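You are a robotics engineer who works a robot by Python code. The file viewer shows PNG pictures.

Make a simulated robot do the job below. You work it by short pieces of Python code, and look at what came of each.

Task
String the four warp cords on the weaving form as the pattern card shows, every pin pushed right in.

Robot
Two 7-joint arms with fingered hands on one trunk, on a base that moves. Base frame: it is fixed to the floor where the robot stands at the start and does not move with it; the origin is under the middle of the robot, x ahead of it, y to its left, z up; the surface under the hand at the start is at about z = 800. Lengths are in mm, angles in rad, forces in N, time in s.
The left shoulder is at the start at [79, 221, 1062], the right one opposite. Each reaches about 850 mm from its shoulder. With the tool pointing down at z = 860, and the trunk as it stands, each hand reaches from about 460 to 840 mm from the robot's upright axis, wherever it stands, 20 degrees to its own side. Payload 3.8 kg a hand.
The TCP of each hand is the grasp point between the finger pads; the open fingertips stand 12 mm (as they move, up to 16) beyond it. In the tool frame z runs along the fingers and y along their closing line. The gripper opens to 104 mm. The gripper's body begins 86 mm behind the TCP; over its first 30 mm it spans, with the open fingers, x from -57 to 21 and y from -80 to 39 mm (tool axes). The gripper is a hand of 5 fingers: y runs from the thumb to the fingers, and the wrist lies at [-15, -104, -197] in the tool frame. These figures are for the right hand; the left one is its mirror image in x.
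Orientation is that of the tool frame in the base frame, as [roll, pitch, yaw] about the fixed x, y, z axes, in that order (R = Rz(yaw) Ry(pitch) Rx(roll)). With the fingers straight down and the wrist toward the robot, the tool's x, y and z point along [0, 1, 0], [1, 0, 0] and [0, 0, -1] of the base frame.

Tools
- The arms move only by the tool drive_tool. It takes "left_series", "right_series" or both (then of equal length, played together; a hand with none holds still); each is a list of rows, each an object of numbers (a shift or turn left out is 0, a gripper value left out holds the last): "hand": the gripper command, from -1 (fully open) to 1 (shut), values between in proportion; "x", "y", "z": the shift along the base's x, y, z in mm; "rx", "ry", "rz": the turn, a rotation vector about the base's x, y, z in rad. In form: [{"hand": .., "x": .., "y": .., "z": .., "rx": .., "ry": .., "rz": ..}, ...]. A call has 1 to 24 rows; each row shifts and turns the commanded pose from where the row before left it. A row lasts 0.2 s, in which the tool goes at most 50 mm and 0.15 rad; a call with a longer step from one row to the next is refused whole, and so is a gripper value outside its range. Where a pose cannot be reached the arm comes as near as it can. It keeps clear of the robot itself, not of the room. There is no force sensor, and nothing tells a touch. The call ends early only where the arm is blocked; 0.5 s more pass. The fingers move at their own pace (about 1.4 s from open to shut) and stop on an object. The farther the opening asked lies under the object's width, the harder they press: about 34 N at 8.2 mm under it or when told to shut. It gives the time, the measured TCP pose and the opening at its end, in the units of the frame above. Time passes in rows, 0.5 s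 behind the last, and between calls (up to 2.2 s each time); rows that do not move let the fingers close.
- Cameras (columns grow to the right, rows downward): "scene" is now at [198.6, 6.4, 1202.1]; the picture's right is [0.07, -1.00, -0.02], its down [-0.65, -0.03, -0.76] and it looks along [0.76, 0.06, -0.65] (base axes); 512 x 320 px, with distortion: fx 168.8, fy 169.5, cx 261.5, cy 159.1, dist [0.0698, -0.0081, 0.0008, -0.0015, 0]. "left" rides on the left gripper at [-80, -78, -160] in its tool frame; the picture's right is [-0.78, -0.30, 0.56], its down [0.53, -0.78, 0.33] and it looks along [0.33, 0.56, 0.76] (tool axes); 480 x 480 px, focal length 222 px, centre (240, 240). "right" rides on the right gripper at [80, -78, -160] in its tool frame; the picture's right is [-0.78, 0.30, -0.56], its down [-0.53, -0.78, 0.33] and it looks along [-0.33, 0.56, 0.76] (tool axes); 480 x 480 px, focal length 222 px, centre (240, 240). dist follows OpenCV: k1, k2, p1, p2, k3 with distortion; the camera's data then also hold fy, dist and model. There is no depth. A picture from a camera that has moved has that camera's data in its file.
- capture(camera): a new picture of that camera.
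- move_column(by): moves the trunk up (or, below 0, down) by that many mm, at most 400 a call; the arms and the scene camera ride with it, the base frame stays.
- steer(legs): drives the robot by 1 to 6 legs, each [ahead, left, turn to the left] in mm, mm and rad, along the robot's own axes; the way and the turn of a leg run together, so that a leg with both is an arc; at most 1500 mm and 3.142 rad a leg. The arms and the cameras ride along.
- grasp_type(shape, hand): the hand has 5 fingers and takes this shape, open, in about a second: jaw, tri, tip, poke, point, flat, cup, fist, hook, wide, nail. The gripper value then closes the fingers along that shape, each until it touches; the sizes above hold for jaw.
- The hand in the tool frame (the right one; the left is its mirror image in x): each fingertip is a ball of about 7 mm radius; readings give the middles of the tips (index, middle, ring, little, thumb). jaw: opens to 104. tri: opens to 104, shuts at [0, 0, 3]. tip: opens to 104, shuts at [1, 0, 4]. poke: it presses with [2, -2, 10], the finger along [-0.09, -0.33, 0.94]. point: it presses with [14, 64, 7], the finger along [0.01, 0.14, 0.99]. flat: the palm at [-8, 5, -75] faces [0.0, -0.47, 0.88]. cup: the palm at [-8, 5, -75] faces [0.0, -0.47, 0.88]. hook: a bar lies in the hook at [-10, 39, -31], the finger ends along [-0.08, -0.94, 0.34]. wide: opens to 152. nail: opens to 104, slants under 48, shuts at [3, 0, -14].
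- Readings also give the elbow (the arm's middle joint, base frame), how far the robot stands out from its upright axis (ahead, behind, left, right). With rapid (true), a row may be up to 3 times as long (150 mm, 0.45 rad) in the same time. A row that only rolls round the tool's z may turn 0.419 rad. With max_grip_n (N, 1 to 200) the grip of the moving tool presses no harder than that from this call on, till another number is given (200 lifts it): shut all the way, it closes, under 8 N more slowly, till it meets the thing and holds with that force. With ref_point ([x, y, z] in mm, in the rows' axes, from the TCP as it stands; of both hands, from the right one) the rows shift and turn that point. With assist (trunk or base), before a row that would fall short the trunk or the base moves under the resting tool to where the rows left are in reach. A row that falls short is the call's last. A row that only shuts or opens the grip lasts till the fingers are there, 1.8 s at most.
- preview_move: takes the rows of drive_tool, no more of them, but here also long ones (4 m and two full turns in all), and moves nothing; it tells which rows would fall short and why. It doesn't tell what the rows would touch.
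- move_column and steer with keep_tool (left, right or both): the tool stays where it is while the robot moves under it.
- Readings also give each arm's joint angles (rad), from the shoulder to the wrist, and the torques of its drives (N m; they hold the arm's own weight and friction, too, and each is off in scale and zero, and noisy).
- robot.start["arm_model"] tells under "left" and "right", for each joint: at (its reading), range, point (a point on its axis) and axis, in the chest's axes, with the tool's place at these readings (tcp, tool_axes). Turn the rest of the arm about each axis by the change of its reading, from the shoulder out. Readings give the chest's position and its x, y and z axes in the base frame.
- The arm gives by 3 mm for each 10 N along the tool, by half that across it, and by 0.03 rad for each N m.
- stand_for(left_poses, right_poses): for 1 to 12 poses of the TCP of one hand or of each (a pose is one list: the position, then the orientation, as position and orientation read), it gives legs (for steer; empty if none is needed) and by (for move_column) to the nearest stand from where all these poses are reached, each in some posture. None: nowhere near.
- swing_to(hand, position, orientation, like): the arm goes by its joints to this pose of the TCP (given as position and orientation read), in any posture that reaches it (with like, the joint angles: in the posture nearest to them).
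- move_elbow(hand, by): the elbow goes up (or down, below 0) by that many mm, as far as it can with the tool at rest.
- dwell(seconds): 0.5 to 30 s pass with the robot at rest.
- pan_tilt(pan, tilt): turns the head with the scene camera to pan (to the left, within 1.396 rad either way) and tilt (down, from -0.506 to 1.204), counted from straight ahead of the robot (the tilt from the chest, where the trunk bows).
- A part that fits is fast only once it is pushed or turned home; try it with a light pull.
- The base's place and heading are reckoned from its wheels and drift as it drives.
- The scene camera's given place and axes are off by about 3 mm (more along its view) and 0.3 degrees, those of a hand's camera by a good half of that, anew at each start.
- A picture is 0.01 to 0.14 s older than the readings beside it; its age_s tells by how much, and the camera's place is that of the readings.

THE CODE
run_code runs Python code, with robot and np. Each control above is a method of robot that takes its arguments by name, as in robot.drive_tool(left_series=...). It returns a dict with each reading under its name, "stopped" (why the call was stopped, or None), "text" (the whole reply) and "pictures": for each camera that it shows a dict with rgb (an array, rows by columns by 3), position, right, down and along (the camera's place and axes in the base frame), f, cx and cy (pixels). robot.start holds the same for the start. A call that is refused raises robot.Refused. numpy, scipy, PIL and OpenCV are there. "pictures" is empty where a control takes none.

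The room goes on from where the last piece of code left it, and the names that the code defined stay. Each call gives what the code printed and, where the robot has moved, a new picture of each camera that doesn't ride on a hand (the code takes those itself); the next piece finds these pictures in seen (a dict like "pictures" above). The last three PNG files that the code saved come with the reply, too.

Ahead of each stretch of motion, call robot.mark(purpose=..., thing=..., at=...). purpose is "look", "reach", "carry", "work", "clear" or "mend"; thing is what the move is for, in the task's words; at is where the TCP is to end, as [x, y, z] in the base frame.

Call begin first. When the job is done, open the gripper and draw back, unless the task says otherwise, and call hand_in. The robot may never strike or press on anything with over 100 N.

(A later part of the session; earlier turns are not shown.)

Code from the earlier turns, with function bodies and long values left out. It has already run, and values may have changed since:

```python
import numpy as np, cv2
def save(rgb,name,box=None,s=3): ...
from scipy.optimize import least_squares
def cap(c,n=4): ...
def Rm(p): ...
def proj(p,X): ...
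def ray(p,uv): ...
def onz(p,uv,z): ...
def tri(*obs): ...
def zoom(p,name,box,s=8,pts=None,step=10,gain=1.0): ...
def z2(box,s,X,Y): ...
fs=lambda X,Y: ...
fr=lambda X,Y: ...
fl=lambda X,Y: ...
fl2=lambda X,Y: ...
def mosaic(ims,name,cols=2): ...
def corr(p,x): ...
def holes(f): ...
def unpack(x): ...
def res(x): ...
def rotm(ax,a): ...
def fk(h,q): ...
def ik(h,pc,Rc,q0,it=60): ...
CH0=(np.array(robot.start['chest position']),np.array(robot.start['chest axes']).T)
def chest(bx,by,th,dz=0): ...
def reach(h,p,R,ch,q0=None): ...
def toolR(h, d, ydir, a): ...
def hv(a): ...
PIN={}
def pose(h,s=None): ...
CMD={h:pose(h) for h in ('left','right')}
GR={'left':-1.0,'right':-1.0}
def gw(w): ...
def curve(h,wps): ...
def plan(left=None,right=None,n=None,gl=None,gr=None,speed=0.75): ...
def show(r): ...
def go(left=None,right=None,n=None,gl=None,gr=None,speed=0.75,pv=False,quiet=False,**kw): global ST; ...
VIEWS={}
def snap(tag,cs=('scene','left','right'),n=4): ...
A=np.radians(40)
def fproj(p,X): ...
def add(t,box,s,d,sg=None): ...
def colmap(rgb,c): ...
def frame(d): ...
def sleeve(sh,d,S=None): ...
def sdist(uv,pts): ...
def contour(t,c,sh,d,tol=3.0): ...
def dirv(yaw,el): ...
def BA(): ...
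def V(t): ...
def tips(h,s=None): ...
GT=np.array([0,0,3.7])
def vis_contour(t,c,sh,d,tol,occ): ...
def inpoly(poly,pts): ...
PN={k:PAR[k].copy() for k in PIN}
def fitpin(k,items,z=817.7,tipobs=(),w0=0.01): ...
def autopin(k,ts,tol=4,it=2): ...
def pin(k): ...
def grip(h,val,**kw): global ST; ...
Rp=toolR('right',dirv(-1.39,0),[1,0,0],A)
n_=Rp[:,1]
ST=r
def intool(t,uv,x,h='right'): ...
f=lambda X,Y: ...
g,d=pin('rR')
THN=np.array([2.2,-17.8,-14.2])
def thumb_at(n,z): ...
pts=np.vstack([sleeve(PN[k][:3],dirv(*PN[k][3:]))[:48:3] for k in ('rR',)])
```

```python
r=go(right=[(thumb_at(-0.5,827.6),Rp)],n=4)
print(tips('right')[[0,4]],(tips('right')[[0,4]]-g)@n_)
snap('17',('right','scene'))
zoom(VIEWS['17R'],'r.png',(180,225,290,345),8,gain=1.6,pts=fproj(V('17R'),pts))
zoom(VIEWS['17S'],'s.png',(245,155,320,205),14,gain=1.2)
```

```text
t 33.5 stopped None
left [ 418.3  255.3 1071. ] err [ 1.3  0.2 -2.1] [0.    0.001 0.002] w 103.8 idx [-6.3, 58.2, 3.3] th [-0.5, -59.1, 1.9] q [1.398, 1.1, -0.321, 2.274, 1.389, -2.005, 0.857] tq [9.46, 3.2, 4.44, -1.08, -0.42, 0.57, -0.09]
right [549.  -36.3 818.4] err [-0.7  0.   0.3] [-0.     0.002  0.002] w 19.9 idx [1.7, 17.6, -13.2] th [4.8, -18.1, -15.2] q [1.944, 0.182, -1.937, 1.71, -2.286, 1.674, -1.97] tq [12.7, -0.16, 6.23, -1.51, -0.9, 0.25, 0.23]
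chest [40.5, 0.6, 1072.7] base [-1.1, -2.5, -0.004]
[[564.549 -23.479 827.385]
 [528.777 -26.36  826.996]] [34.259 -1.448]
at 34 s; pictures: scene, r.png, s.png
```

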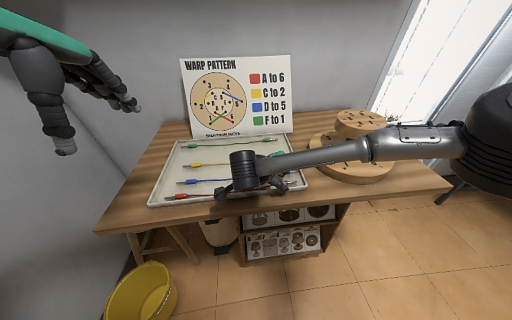

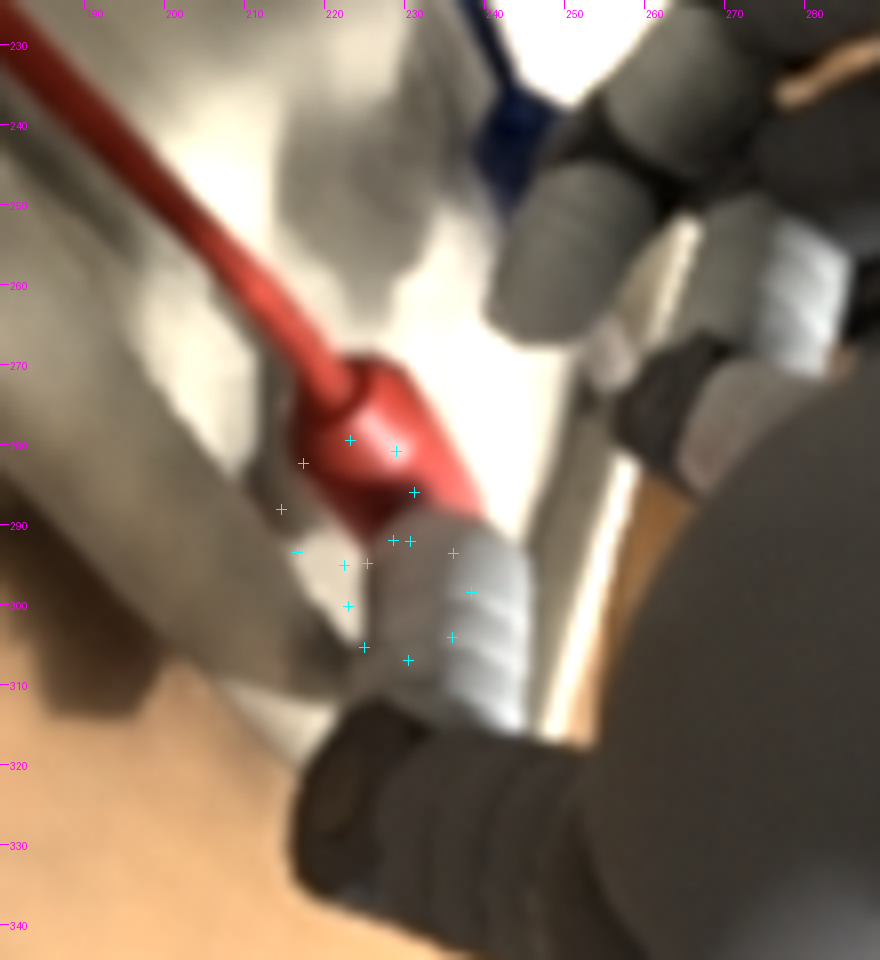

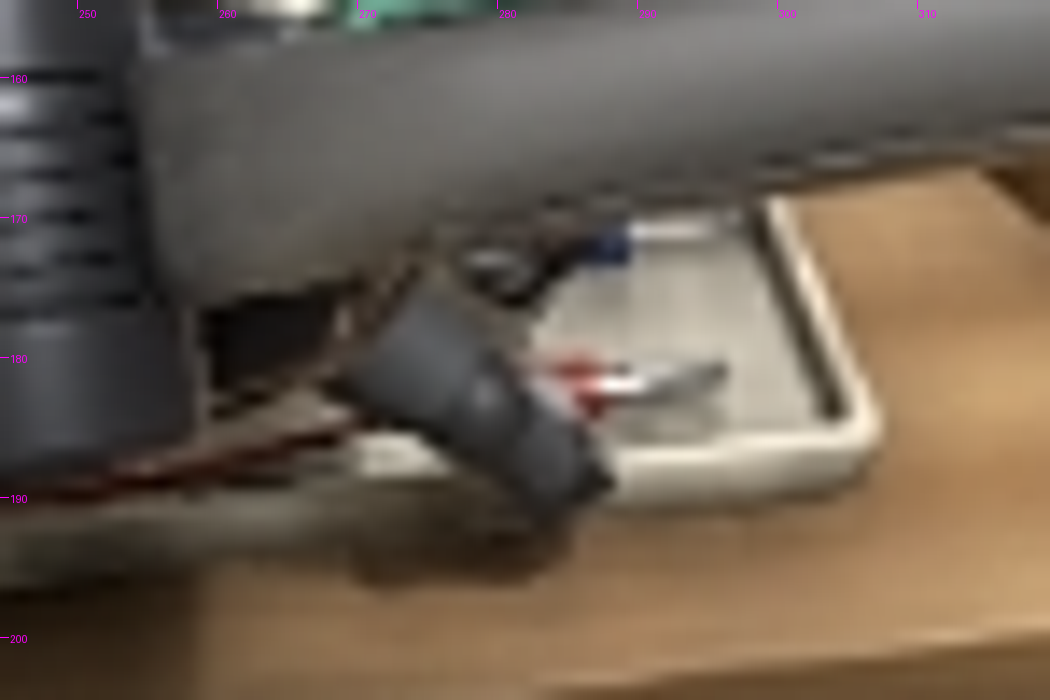

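```python
robot.mark(purpose='reach',thing='red warp cord, right pin',at=[549,-36,812])
r=go(right=[(thumb_at(-1.0,821.5),Rp)],n=3,gr=gw(16),max_grip_n=5)
print(tips('right')[[0,4]],(tips('right')[[0,4]]-g)@n_)
snap('18',('right','scene'))
zoom(VIEWS['18R'],'r.png',(180,225,290,345),8,gain=1.6)
zoom(VIEWS['18S'],'s.png',(245,155,320,205),14,gain=1.2)
```

```text
t 34.6 stopped None
left [ 417.4  255.4 1072.6] err [ 0.4  0.3 -0.5] [0.    0.    0.002] w 103.8 idx [-6.3, 58.2, 3.3] th [-0.5, -59.1, 1.9] q [1.396, 1.1, -0.321, 2.274, 1.389, -2.005, 0.857] tq [8.68, 4.05, 4.36, -0.89, -0.42, 0.63, -0.08]
right [547.9 -34.6 813.2] err [-1.3  1.8  1.2] [0.002 0.002 0.002] w 16.9 idx [3.1, 16.2, -13.3] th [1.2, -15.6, -17.1] q [1.936, 0.175, -1.943, 1.702, -2.293, 1.669, -1.963] tq [10.38, 0.27, 4.45, -1.07, 0.17, 0.12, 0.18]
chest [41.6, 0.2, 1073.8] base [-1.2, -2.5, -0.004]
[[561.852 -20.923 821.399]
 [530.411 -25.753 825.572]] [32.066  0.269]
at 35 s; pictures: scene, r.png, s.png
```

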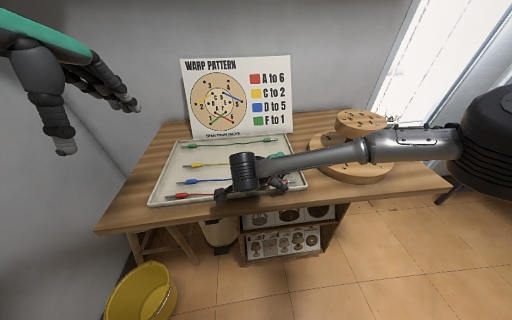

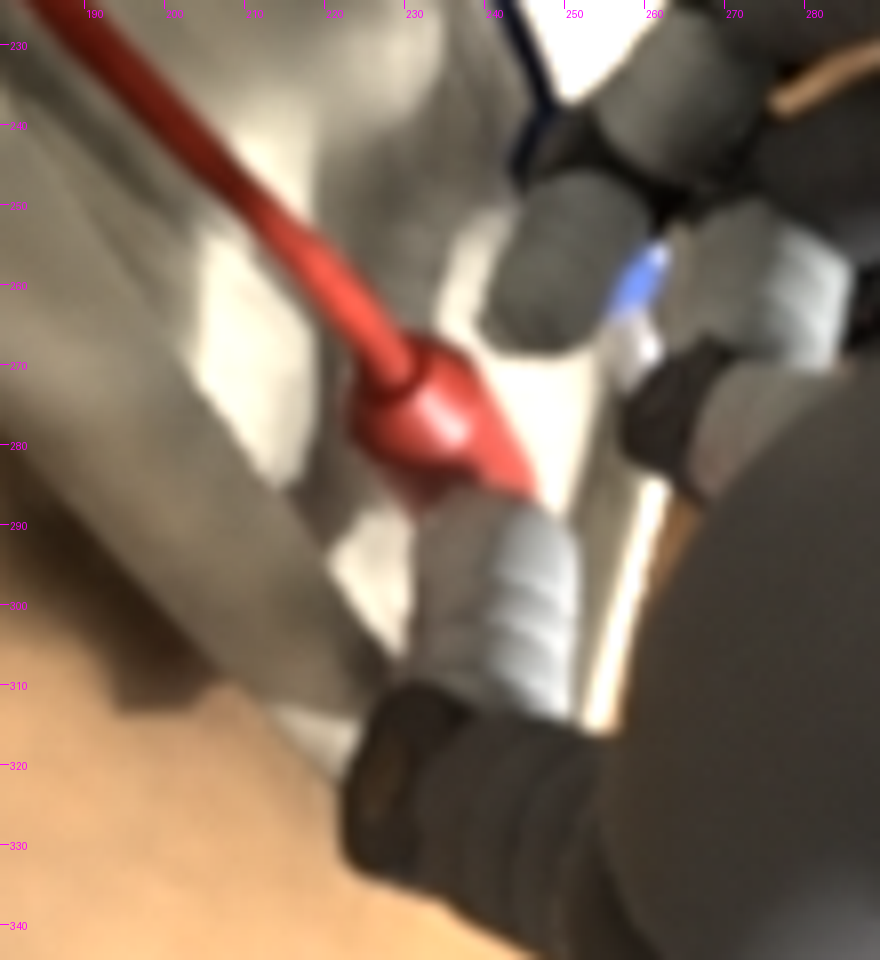

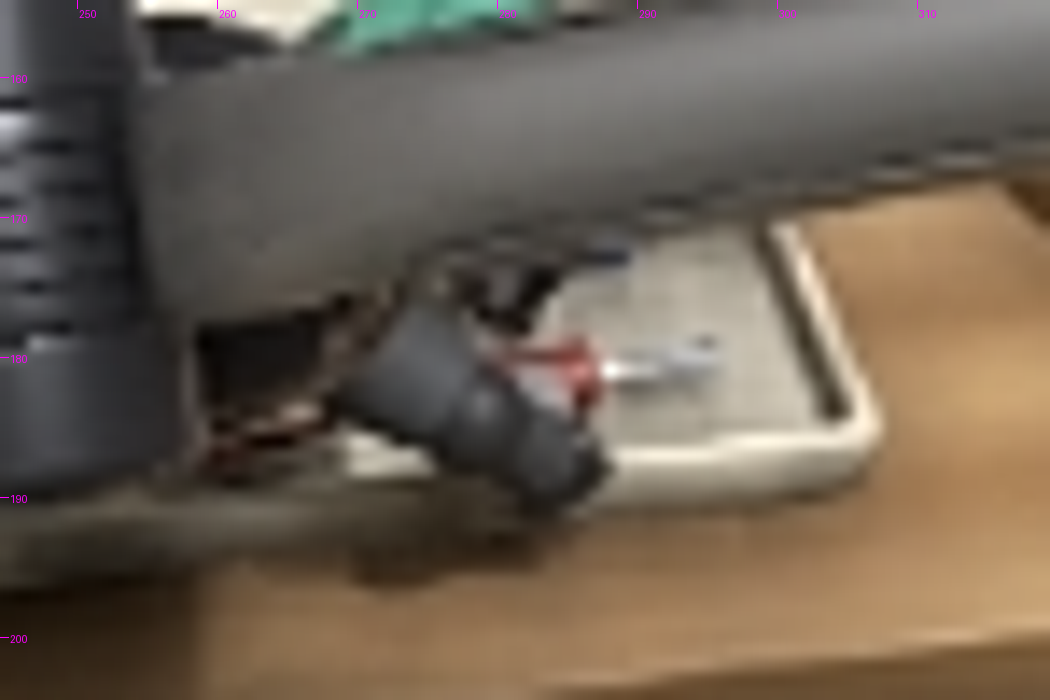

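```python
r=go(right=[(thumb_at(2.5,822.2),Rp)],n=2,quiet=True)
r=grip('right',1,max_grip_n=5)
print(tips('right')[[0,4]],(tips('right')[[0,4]]-g)@n_)
snap('19',('right','scene'))
zoom(VIEWS['19R'],'r.png',(180,225,290,345),8,gain=1.6)
zoom(VIEWS['19S'],'s.png',(245,155,320,205),14,gain=1.2)
```

```text
t 36.8 stopped None
left [ 417.5  255.  1072.8] err [ 0.5 -0.1 -0.3] [0. 0. 0.] w 103.8 idx [-6.3, 58.2, 3.3] th [-0.5, -59.1, 1.9] q [1.398, 1.1, -0.321, 2.274, 1.389, -2.005, 0.857] tq [8.55, 3.98, 4.58, -0.86, -0.44, 0.67, -0.09]
right [551.7 -35.2 813.5] err [-0.9  0.6  0.8] [ 0.001 -0.002  0.003] w 8.6 idx [3.9, 11.9, -14.0] th [1.8, -12.8, -14.5] q [1.937, 0.175, -1.944, 1.693, -2.293, 1.662, -1.97] tq [12.04, 0.14, 5.58, -0.44, -0.37, -0.06, 0.28]
chest [41.8, -0.1, 1073.7] base [-1.2, -2.5, -0.004]
[[561.193 -21.252 821.755]
 [537.142 -27.036 823.437]] [31.359  6.659]
at 37 s; pictures: scene, r.png, s.png
```

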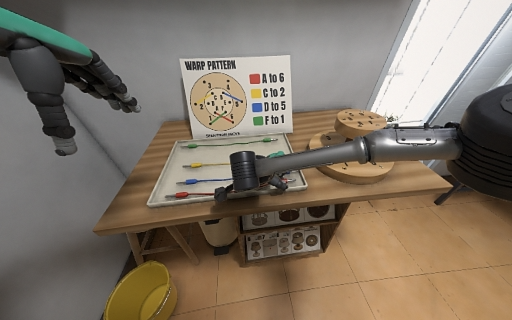

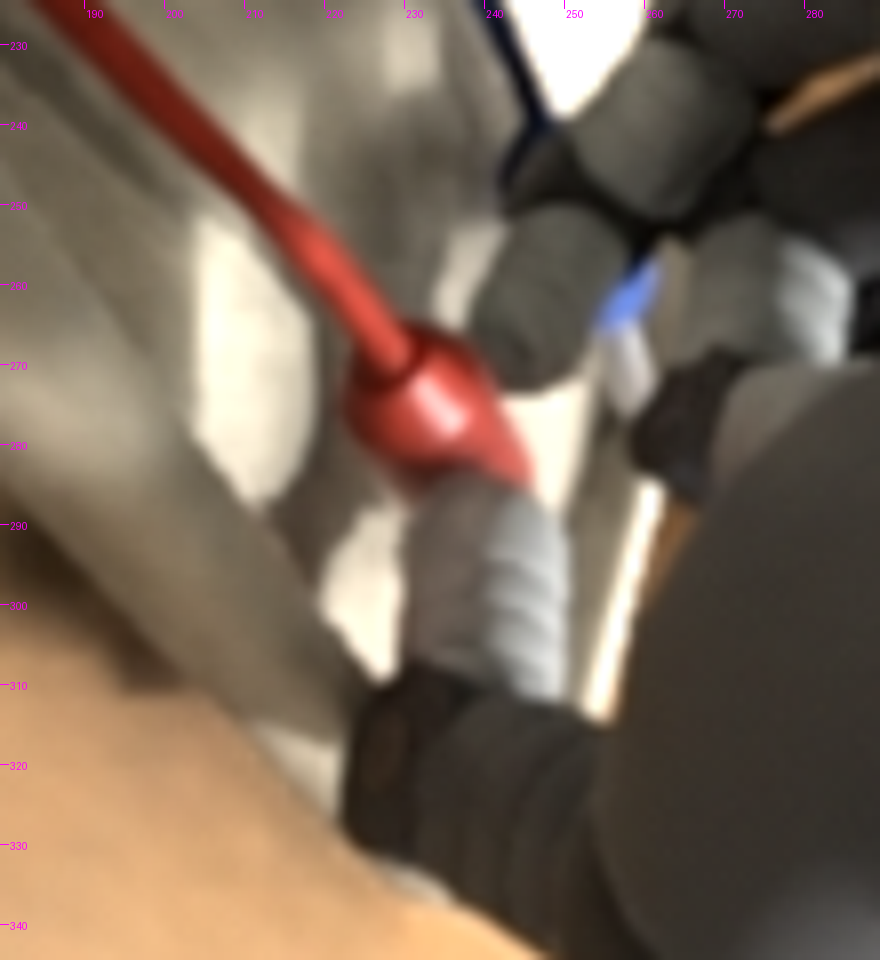

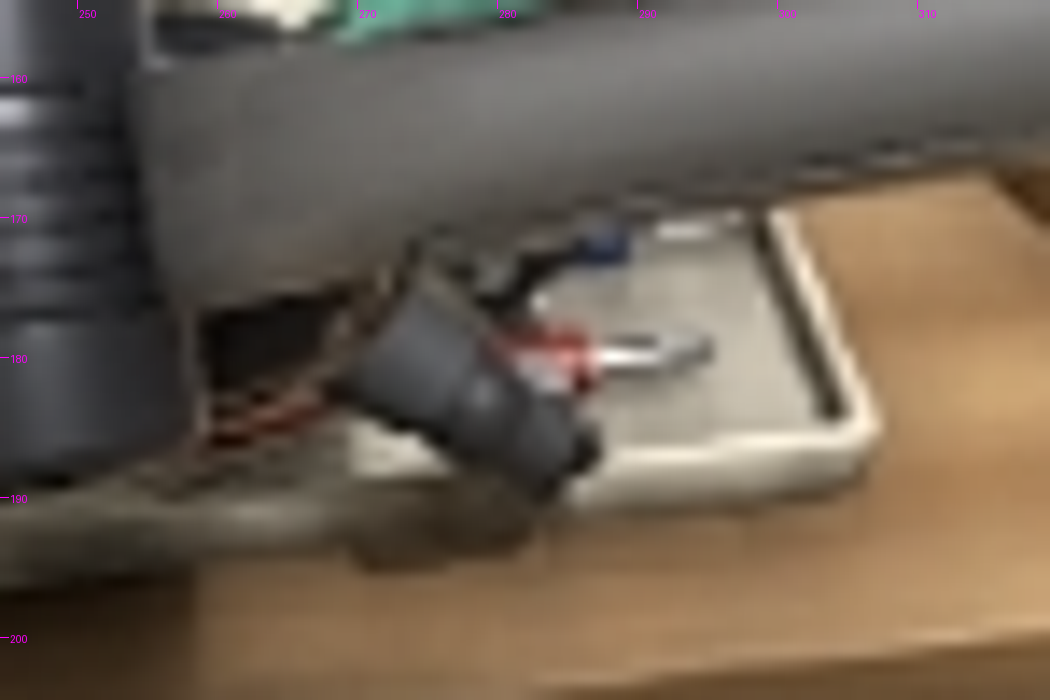

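```python
robot.mark(purpose='carry',thing='red warp cord, right pin',at=[553,-30,845])
pc=CMD['right'][0]
r=go(right=[(pc+[0,4,30],Rp)],n=5)
snap('20')
zoom(VIEWS['20R'],'r.png',(180,225,290,345),8,gain=1.6)
zoom(VIEWS['20S'],'s.png',(140,130,320,215),8,gain=1.2)
zoom(VIEWS['20L'],'l.png',(260,110,480,330),5,gain=1.2,pts=fproj(V('20L'),np.array([PN[k][:3] for k in list(PIN)])))
```

```text
t 38.3 stopped None
left [ 417.9  255.1 1072.6] err [ 0.9  0.  -0.5] [0. 0. 0.] w 103.8 idx [-6.3, 58.2, 3.3] th [-0.5, -59.1, 1.9] q [1.398, 1.1, -0.321, 2.274, 1.389, -2.005, 0.857] tq [8.75, 3.78, 4.35, -0.91, -0.42, 0.61, -0.05]
right [550.9 -31.7 843. ] err [-1.7  0.1  0.3] [ 0.    -0.001  0.004] w 8.7 idx [2.8, 9.8, -14.0] th [2.5, -14.0, -15.4] q [1.984, 0.18, -1.908, 1.707, -2.25, 1.689, -2.002] tq [14.35, 0.68, 7.14, -1.79, -0.98, 0.52, 0.16]
chest [39.9, 0.5, 1072.5] base [-1.2, -2.5, -0.004]
at 38 s; pictures: scene, r.png, s.png, l.png
```

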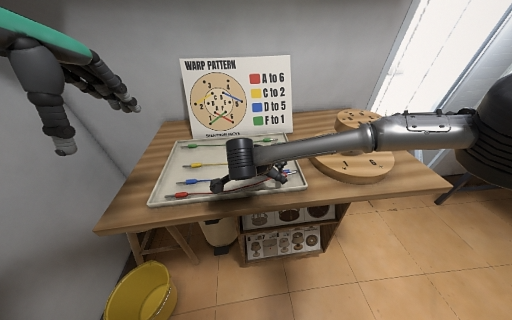

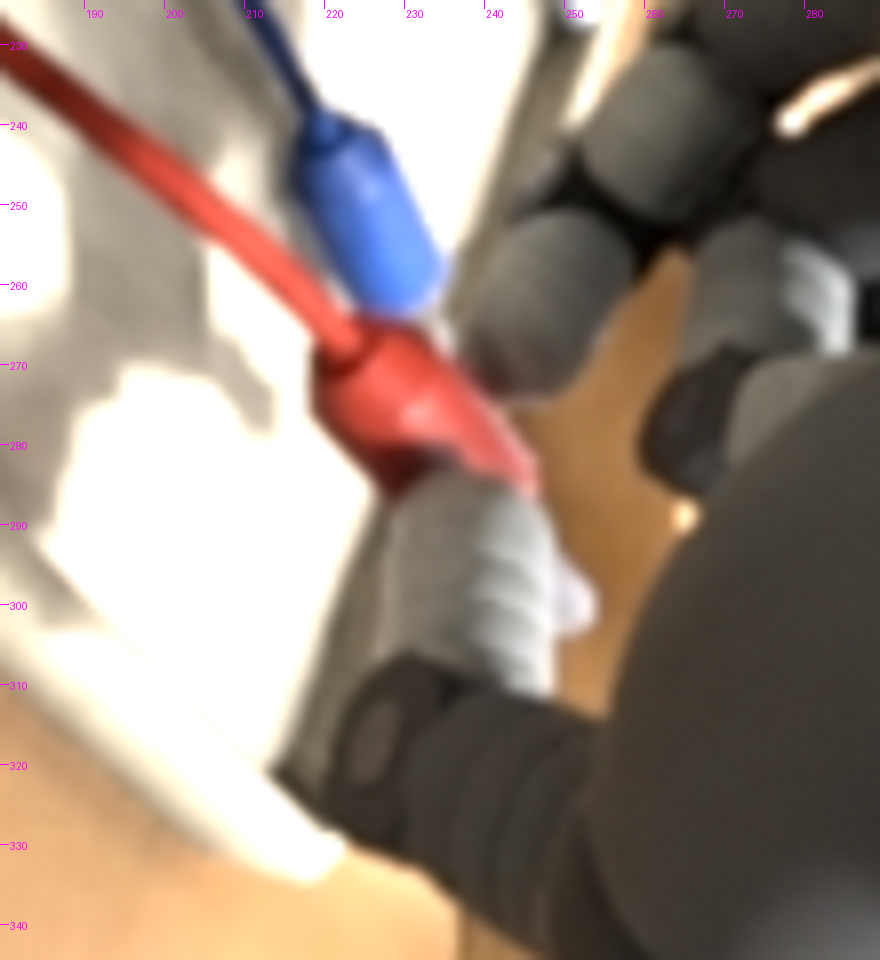

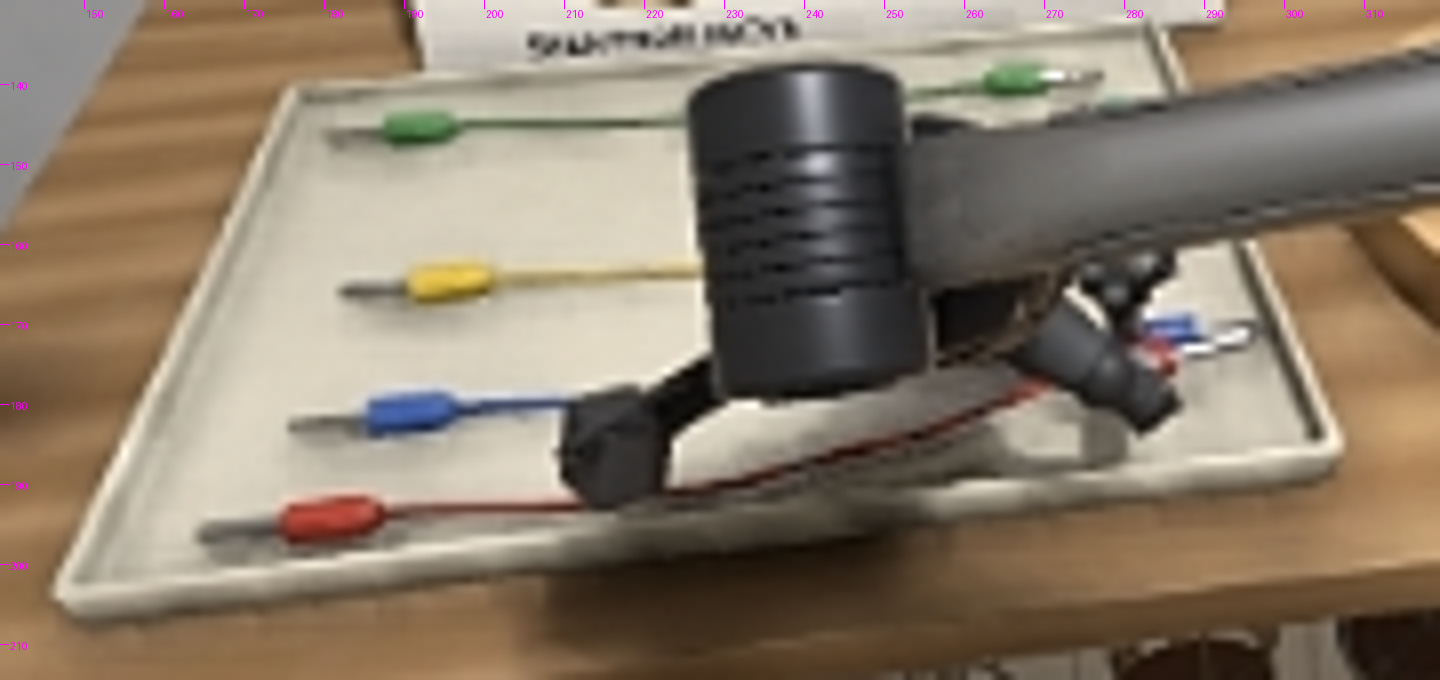

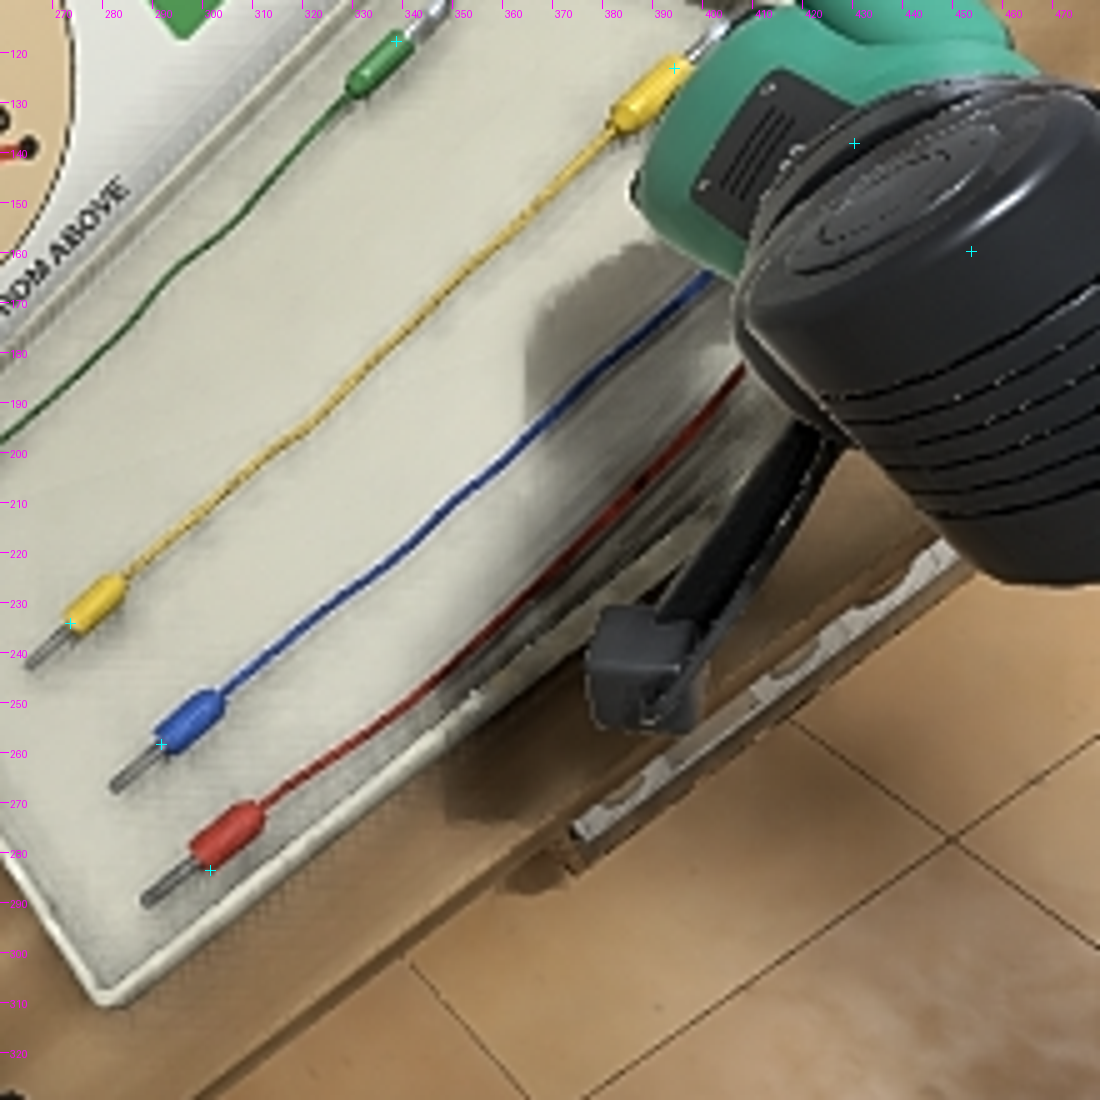

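```python
r=grip('right',1,max_grip_n=15)
snap('21',n=8)
mosaic([zoom(VIEWS[t],None,(205,250,265,315),11,gain=1.3) for t in ('20R','21R')],'r.png')
zoom(VIEWS['21S'],'s.png',(265,155,310,190),20,gain=1.0)
```

```text
t 39.0 stopped None
left [ 417.9  255.1 1072.6] err [ 0.9  0.  -0.5] [0. 0. 0.] w 103.8 idx [-6.3, 58.2, 3.3] th [-0.5, -59.1, 1.9] q [1.398, 1.1, -0.321, 2.274, 1.389, -2.005, 0.857] tq [9.05, 3.73, 4.6, -0.75, -0.42, 0.61, -0.08]
right [551.1 -31.6 842.6] err [-1.5  0.2 -0.1] [ 0.    -0.001  0.004] w 7.3 idx [3.3, 9.8, -13.4] th [1.6, -13.3, -14.7] q [1.983, 0.18, -1.908, 1.705, -2.251, 1.689, -2.002] tq [13.83, 0.25, 6.97, -1.8, -0.95, 0.45, 0.12]
chest [39.9, 0.5, 1072.5] base [-1.2, -2.5, -0.004]
at 39 s; pictures: scene, r.png, s.png
```

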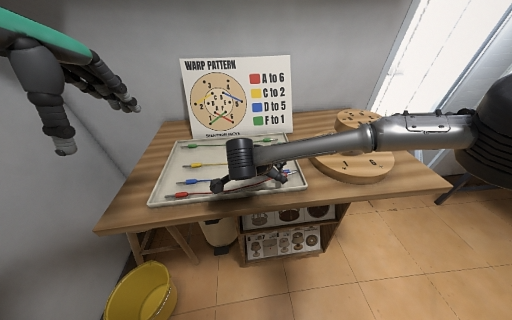

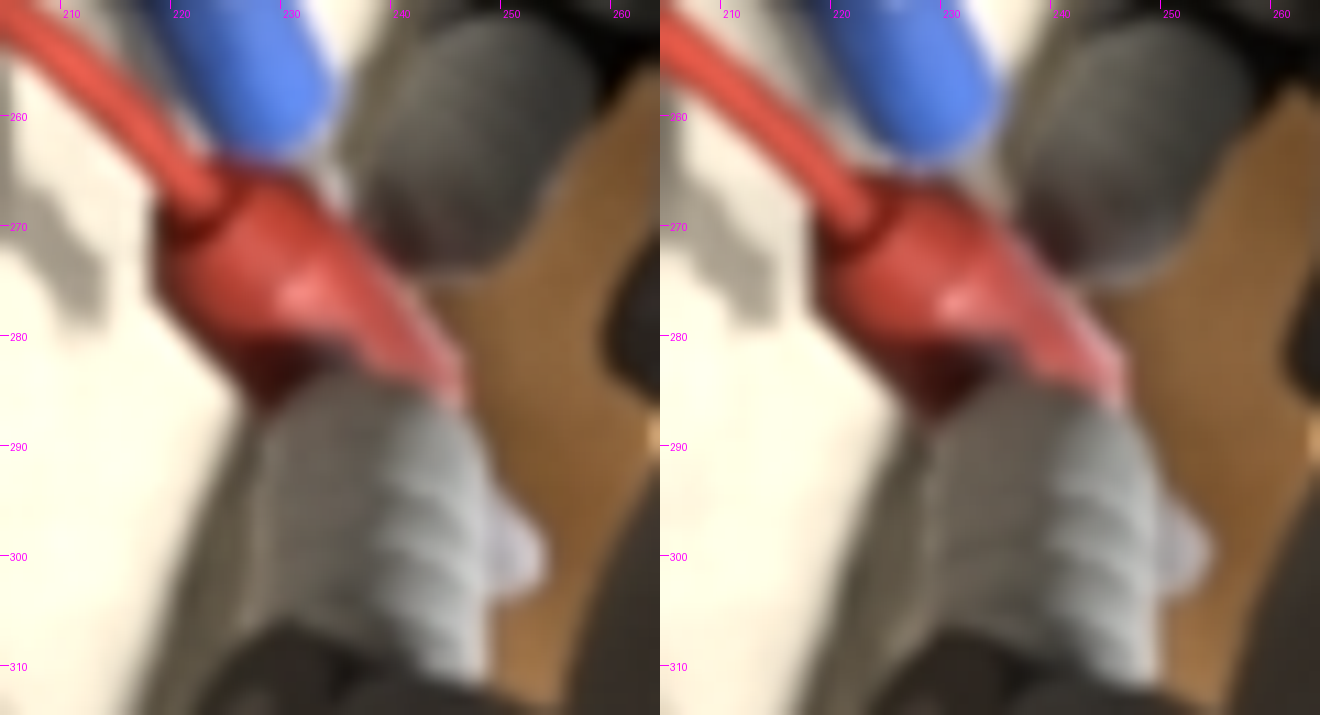

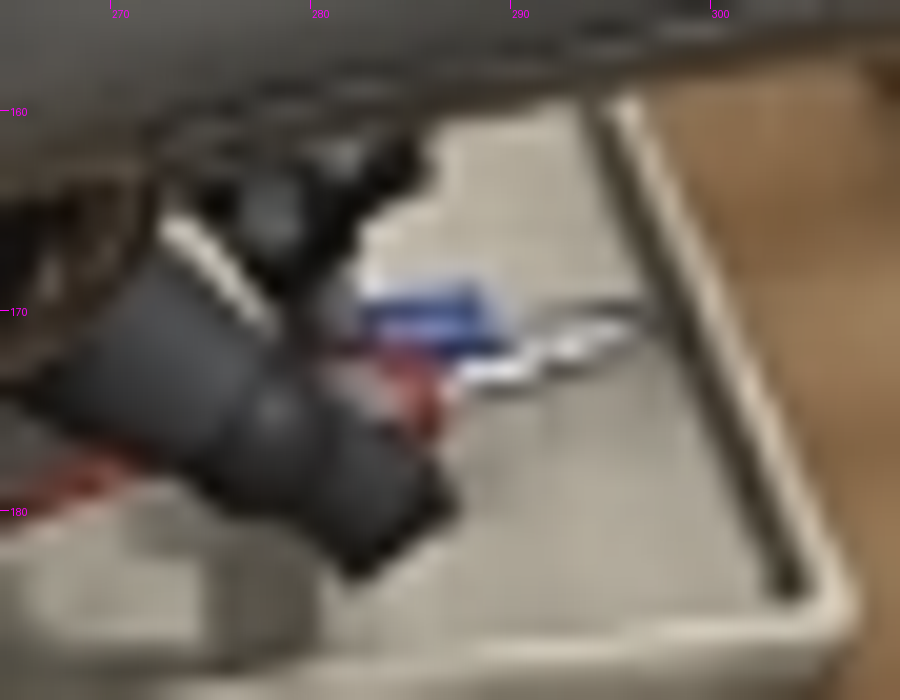

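```python
SH=np.array([6.7,22.0,32.0,3.3,29.3])
IH={}
def fit_inhand(h,sil=(),pts=(),prior=None,verbose=True):
    # pts: (tag, s along the pin from the shoulder (tip end = +29.3), uv, sigma)
    sg=-1 if h=='right' else 1
    ti=np.array(ST[h+'_fingertips'])[[0,4]];mid=ti.mean(0);yv=(ti[0]-ti[1])/np.linalg.norm(ti[0]-ti[1])
    def un(x):
        d=np.array([sg*np.cos(x[3])*np.cos(x[4]),np.sin(x[4]),np.sin(x[3])*np.cos(x[4])]);return x[:3],d
    def f(x):
        sh,d=un(x);r=[]
        for t,q in sil:
            P_,R_=pose(h,VIEWS[t]['state']);r.append(sdist(fproj(V(t),sleeve(P_+R_@sh,R_@d)),np.array(q))/0.6)
        for t,s,uv,sig in pts:
            P_,R_=pose(h,VIEWS[t]['state']);r.append((fproj(V(t),P_+R_@(sh+d*s))[0]-uv)/sig)
        c=sh+d*((mid-sh)@d);off=c-mid
        r.append([off@yv/0.7,(np.linalg.norm(off)-4)/2.5,(d@yv)/0.1])
        return np.concatenate(r)
    x0=np.array([sg*9,0,-2,0.6,0]);s=least_squares(f,x0,x_scale=[1,1,1,.03,.03],loss='soft_l1');sh,d=un(s.x);IH[h]=(sh,d)
    J=s.jac;Cv=np.linalg.inv(J.T@J);Jt=np.array([((lambda a:a[0]+a[1]*SH[4])(un(s.x+e*1e-4))-(sh+d*SH[4]))/1e-4 for e in np.eye(5)]).T
    c=sh+d*((mid-sh)@d)
    if verbose:print(h,'sh',sh.round(1),'tip',(sh+d*SH[4]).round(1),'sd',np.sqrt(np.diag(Jt@Cv@Jt.T)).round(1),'a,b deg',np.degrees(s.x[3:]).round(1),'grip at',((sh-mid)@d).round(1),'off',(c-mid).round(1),'res',s.fun.round(1))
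    return sh,d
f=lambda X,Y:z2((205,250),11,X-660,Y);f2=lambda X,Y:z2((265,155),20,X,Y)
fit_inhand('right',sil=[('21R',[f(*a) for a in [(808,230),(808,290),(850,350),(895,400),(900,175),(960,185),(1010,230),(1060,290),(1120,360),(1128,400)]])],
 pts=[('21R',26.8,f(1178,550),0.5),('21R',-32,f(858,222),0.8),('21S',29.3,f2(640,322),0.6),('21S',0,f2(445,387),0.6)])
def pinw(h,s=None):
    P_,R_=pose(h,s);sh,d=IH[h];return P_+R_@sh,R_@d
def pinpts(h,s=None):
    sh,d=pinw(h,s);return np.vstack([sleeve(sh,d)[::3],[sh+d*u for u in (10,20,SH[4])]])
zoom(VIEWS['21R'],'r.png',(205,250,265,315),11,gain=1.3,pts=fproj(V('21R'),pinpts('right')))
PN['rL'][0]+=6;autopin('rL',['21L','21S'])
```

```text
right sh [-5.  -1.9  1.7] tip [-30.6  -0.3  15.9] sd [0.8 0.7 1.2] a,b deg [28.9  3.1] grip at 14.1 off [ 4.9 -0.9  9. ] res [ 0.5  3.1  0.8  1.5  0.5  2.   1.1  0.7  0.5  0.3  0.6 -0.2 -0.7 -1.4 -0.9  1.2 -0.8  0.2 -0.1  2.5  0.2]
rL [480.756 268.597 817.804   1.765  -0.002] moved [ 0.517  1.365  0.074  0.02  -0.004] rms 0.87
rL [480.552 268.869 817.8     1.772  -0.001] moved [-0.204  0.272 -0.004  0.007  0.001] rms 0.34
at 39 s; pictures: r.png
```

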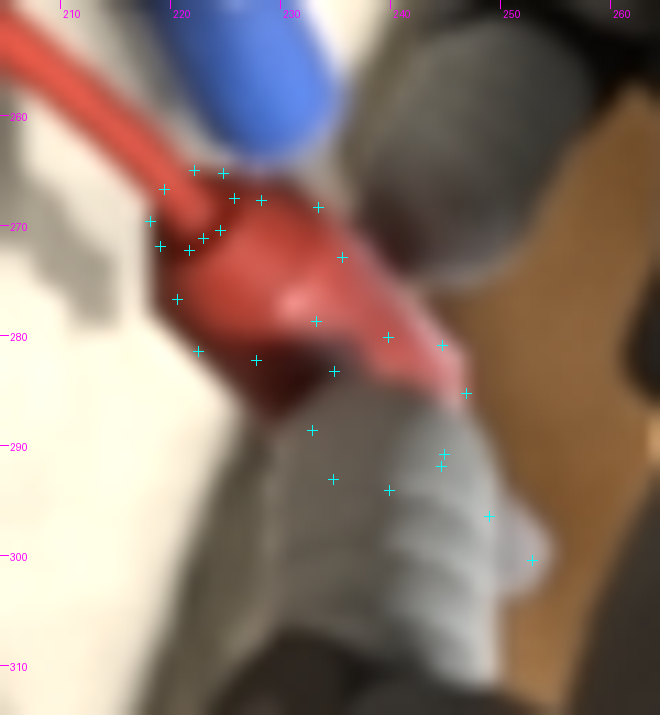

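```python
robot.mark(purpose='carry',thing='red warp cord, right pin',at=[625,-22,862])
Rq=toolR('right',dirv(np.radians(-66),0),[1,0,0],np.radians(0))
print(reach('right',[625,-22,862],Rq,CH0))
r=go(right=[([625,-22,862],Rq)],n=9)
snap('22')
zoom(VIEWS['22R'],'r.png',(190,235,280,325),9,gain=1.3,pts=fproj(V('22R'),pinpts('right')))
zoom(VIEWS['22S'],'s.png',(140,120,320,215),8,gain=1.2,pts=fproj(V('22S'),pinpts('right')[-1:]))
zoom(VIEWS['22L'],'l.png',(260,70,480,330),5,gain=1.2,pts=fproj(V('22L'),np.vstack([[PN[k][:3] for k in list(PIN)],pinpts('right')[-1:]])))
```

```text
(array([ 1.929,  0.532, -1.724,  1.581, -1.911,  0.97 , -2.367]), np.float64(4.657233949015724e-16), np.float64(0.6345007231346211))
t 41.4 stopped None
left [ 417.9  255.1 1072.5] err [ 0.9  0.  -0.6] [0. 0. 0.] w 103.8 idx [-6.3, 58.2, 3.3] th [-0.5, -59.1, 1.9] q [1.398, 1.1, -0.321, 2.274, 1.389, -2.005, 0.857] tq [9.14, 3.03, 4.4, -1.1, -0.42, 0.59, -0.08]
right [623.2 -20.7 861.5] err [-1.8  1.3 -0.5] [ 0.003 -0.002  0.005] w 0.0 idx [3.9, 2.7, -13.5] th [1.6, -6.6, -14.9] q [1.859, 0.543, -1.641, 1.59, -1.962, 1.014, -2.382] tq [15.08, 0.39, 8.37, -0.55, -0.65, -0.59, 0.13]
chest [39.9, 0.5, 1072.5] base [-1.2, -2.5, -0.004]
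at 41 s; pictures: scene, r.png, s.png, l.png
```

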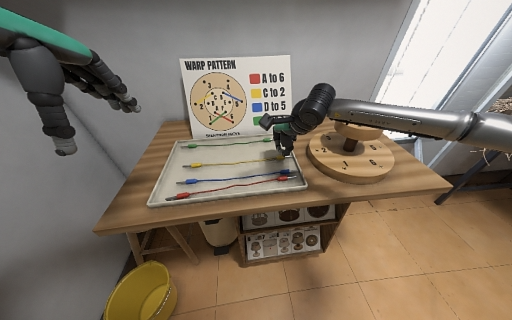

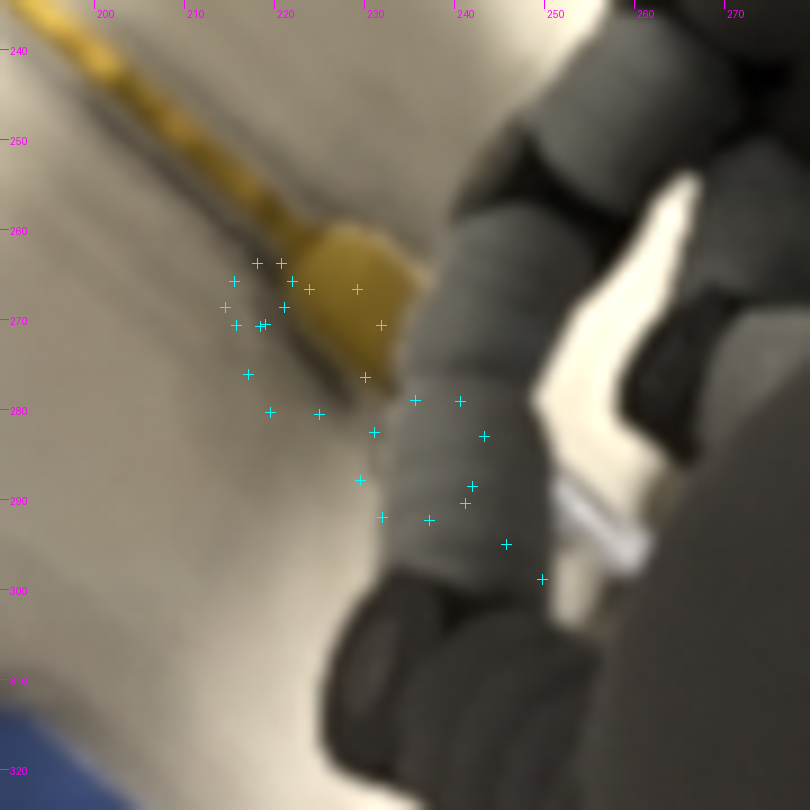

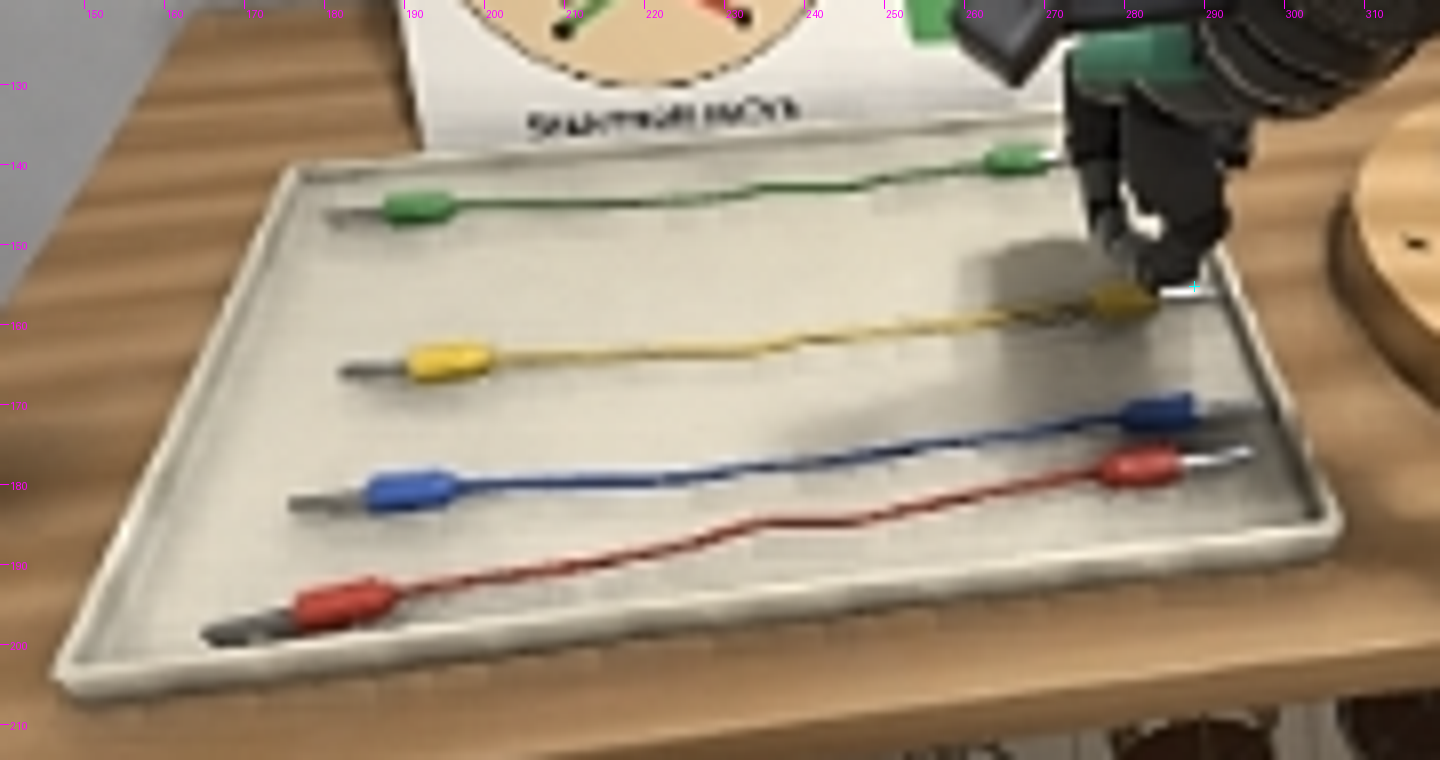

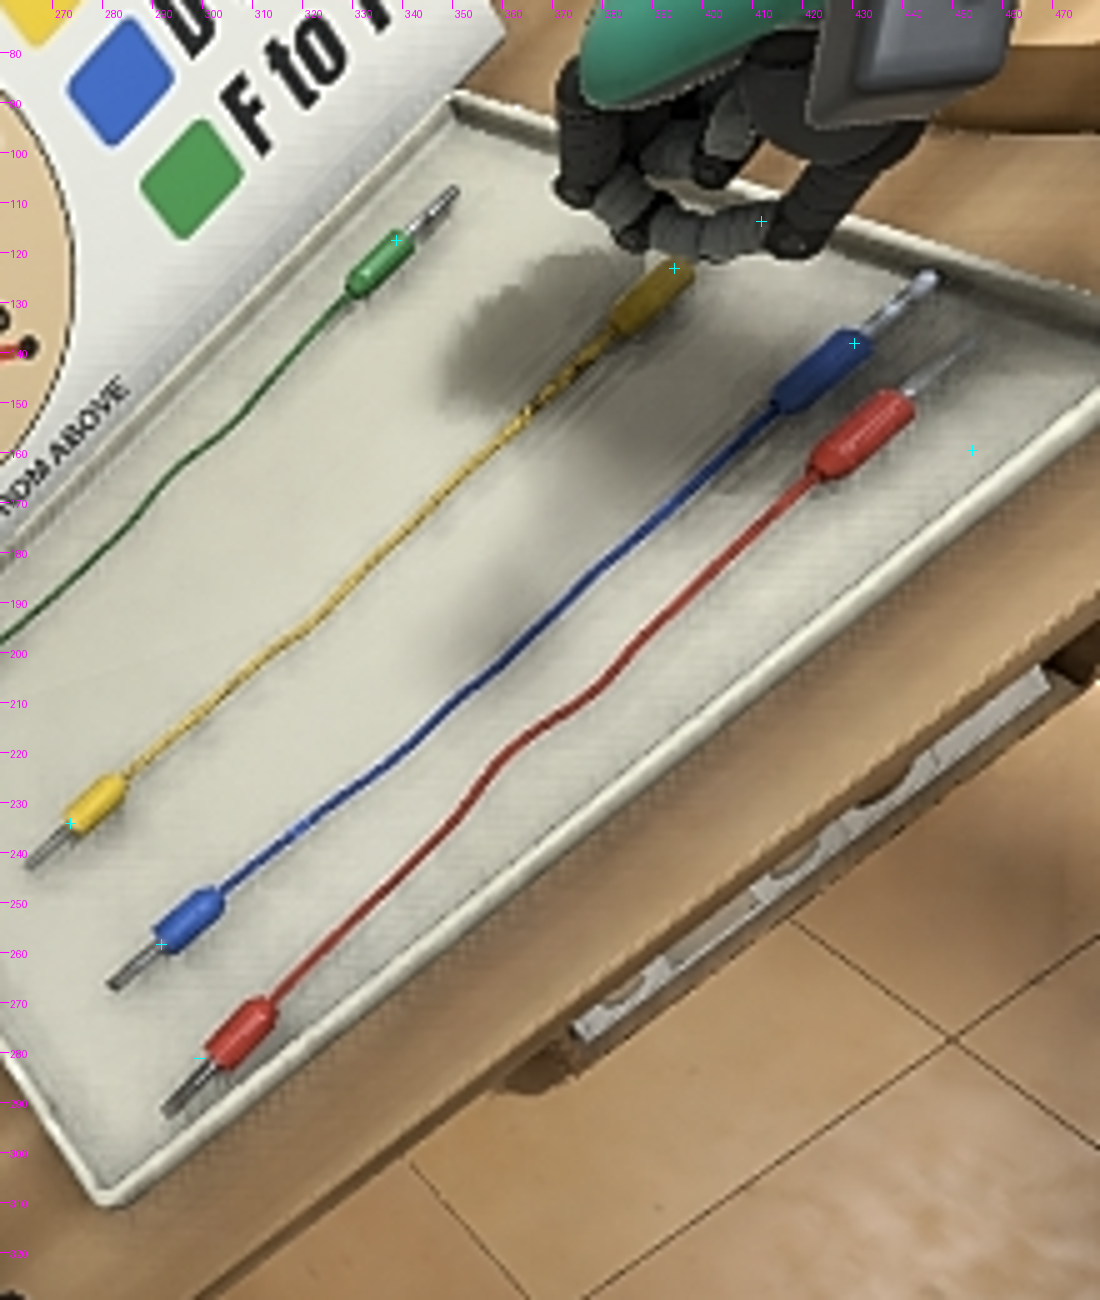

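```python
PN['rR'][:3]=onz(V('22L'),z2((260,70),5,900,402),817.7);PN['rR'][3]=-1.25
autopin('rR',['22L','22S'],it=3);autopin('bR',['22L','22S']);PN['rL'][0]-=4;PN['rL'][1]-=3;autopin('rL',['22L','22S'],it=3)
g,d=pin('rR');Rp=toolR('right',d,[1,0,0],A);n_=Rp[:,1];print(g,(pin('bR')[0]-g)@n_,(pin('bR')[0]-g)@d)
robot.mark(purpose='mend',thing='red warp cord, right pin',at=list(g+[0,0,3]))
r=robot.grasp_type(shape='tip',hand='right');ST=r;GR['right']=-1
r=go(right=[(g+[0,0,28]-Rp@GT-n_*3,Rp)],gr=gw(19),n=9,max_grip_n=200)
snap('23')
pts=np.vstack([sleeve(PN[k][:3],dirv(*PN[k][3:]))[:48:3] for k in ('rR','bR')])
zoom(VIEWS['23R'],'r.png',(170,225,280,335),9,gain=1.3,pts=fproj(V('23R'),pts))
```

```text
rR [561.543 -39.631 817.862  -1.344  -0.001] moved [-0.148  2.64   0.162 -0.094 -0.009] rms 0.85
rR [561.485 -39.964 817.802  -1.357  -0.001] moved [-0.058 -0.332 -0.06  -0.013  0.   ] rms 0.69
rR [561.387 -39.748 817.815  -1.365  -0.   ] moved [-0.099  0.216  0.013 -0.008  0.001] rms 0.72
bR [590.062 -48.137 817.783  -1.408   0.   ] moved [-0.281  0.868  0.078 -0.009 -0.016] rms 1.16
bR [590.293 -48.622 817.746  -1.398   0.   ] moved [ 0.231 -0.485 -0.037  0.01  -0.   ] rms 0.83
rL [476.874 263.392 817.788   1.875  -0.002] moved [ 0.322 -2.477 -0.011  0.103 -0.001] rms 0.65
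rL [476.666 263.759 817.792   1.884  -0.001] moved [-0.208  0.366  0.004  0.008  0.001] rms 0.36
rL [476.58  263.766 817.781   1.889  -0.001] moved [-0.086  0.007 -0.011  0.006  0.   ] rms 0.36
[558.528 -26.043 817.815] 26.946338882665053 14.597155454920134
t 44.6 stopped None
left [ 418.3  254.4 1072.4] err [ 1.3 -0.7 -0.7] [0. 0. 0.] w 103.8 idx [-6.3, 58.2, 3.3] th [-0.5, -59.1, 1.9] q [1.398, 1.1, -0.321, 2.274, 1.389, -2.005, 0.857] tq [8.43, 4.18, 4.57, -0.88, -0.43, 0.64, -0.07]
right [553.9 -23.2 847. ] err [-1.2  1.1 -1.6] [-0.002  0.002  0.002] w 17.6 idx [-0.3, 16.1, 3.8] th [0.2, -16.9, 2.9] q [1.991, 0.162, -1.901, 1.689, -2.244, 1.677, -2.026] tq [14.42, 0.04, 7.43, -2.08, -0.86, 0.34, 0.1]
chest [39.9, 0.5, 1072.5] base [-1.2, -2.5, -0.004]
at 45 s; pictures: scene, r.png
```

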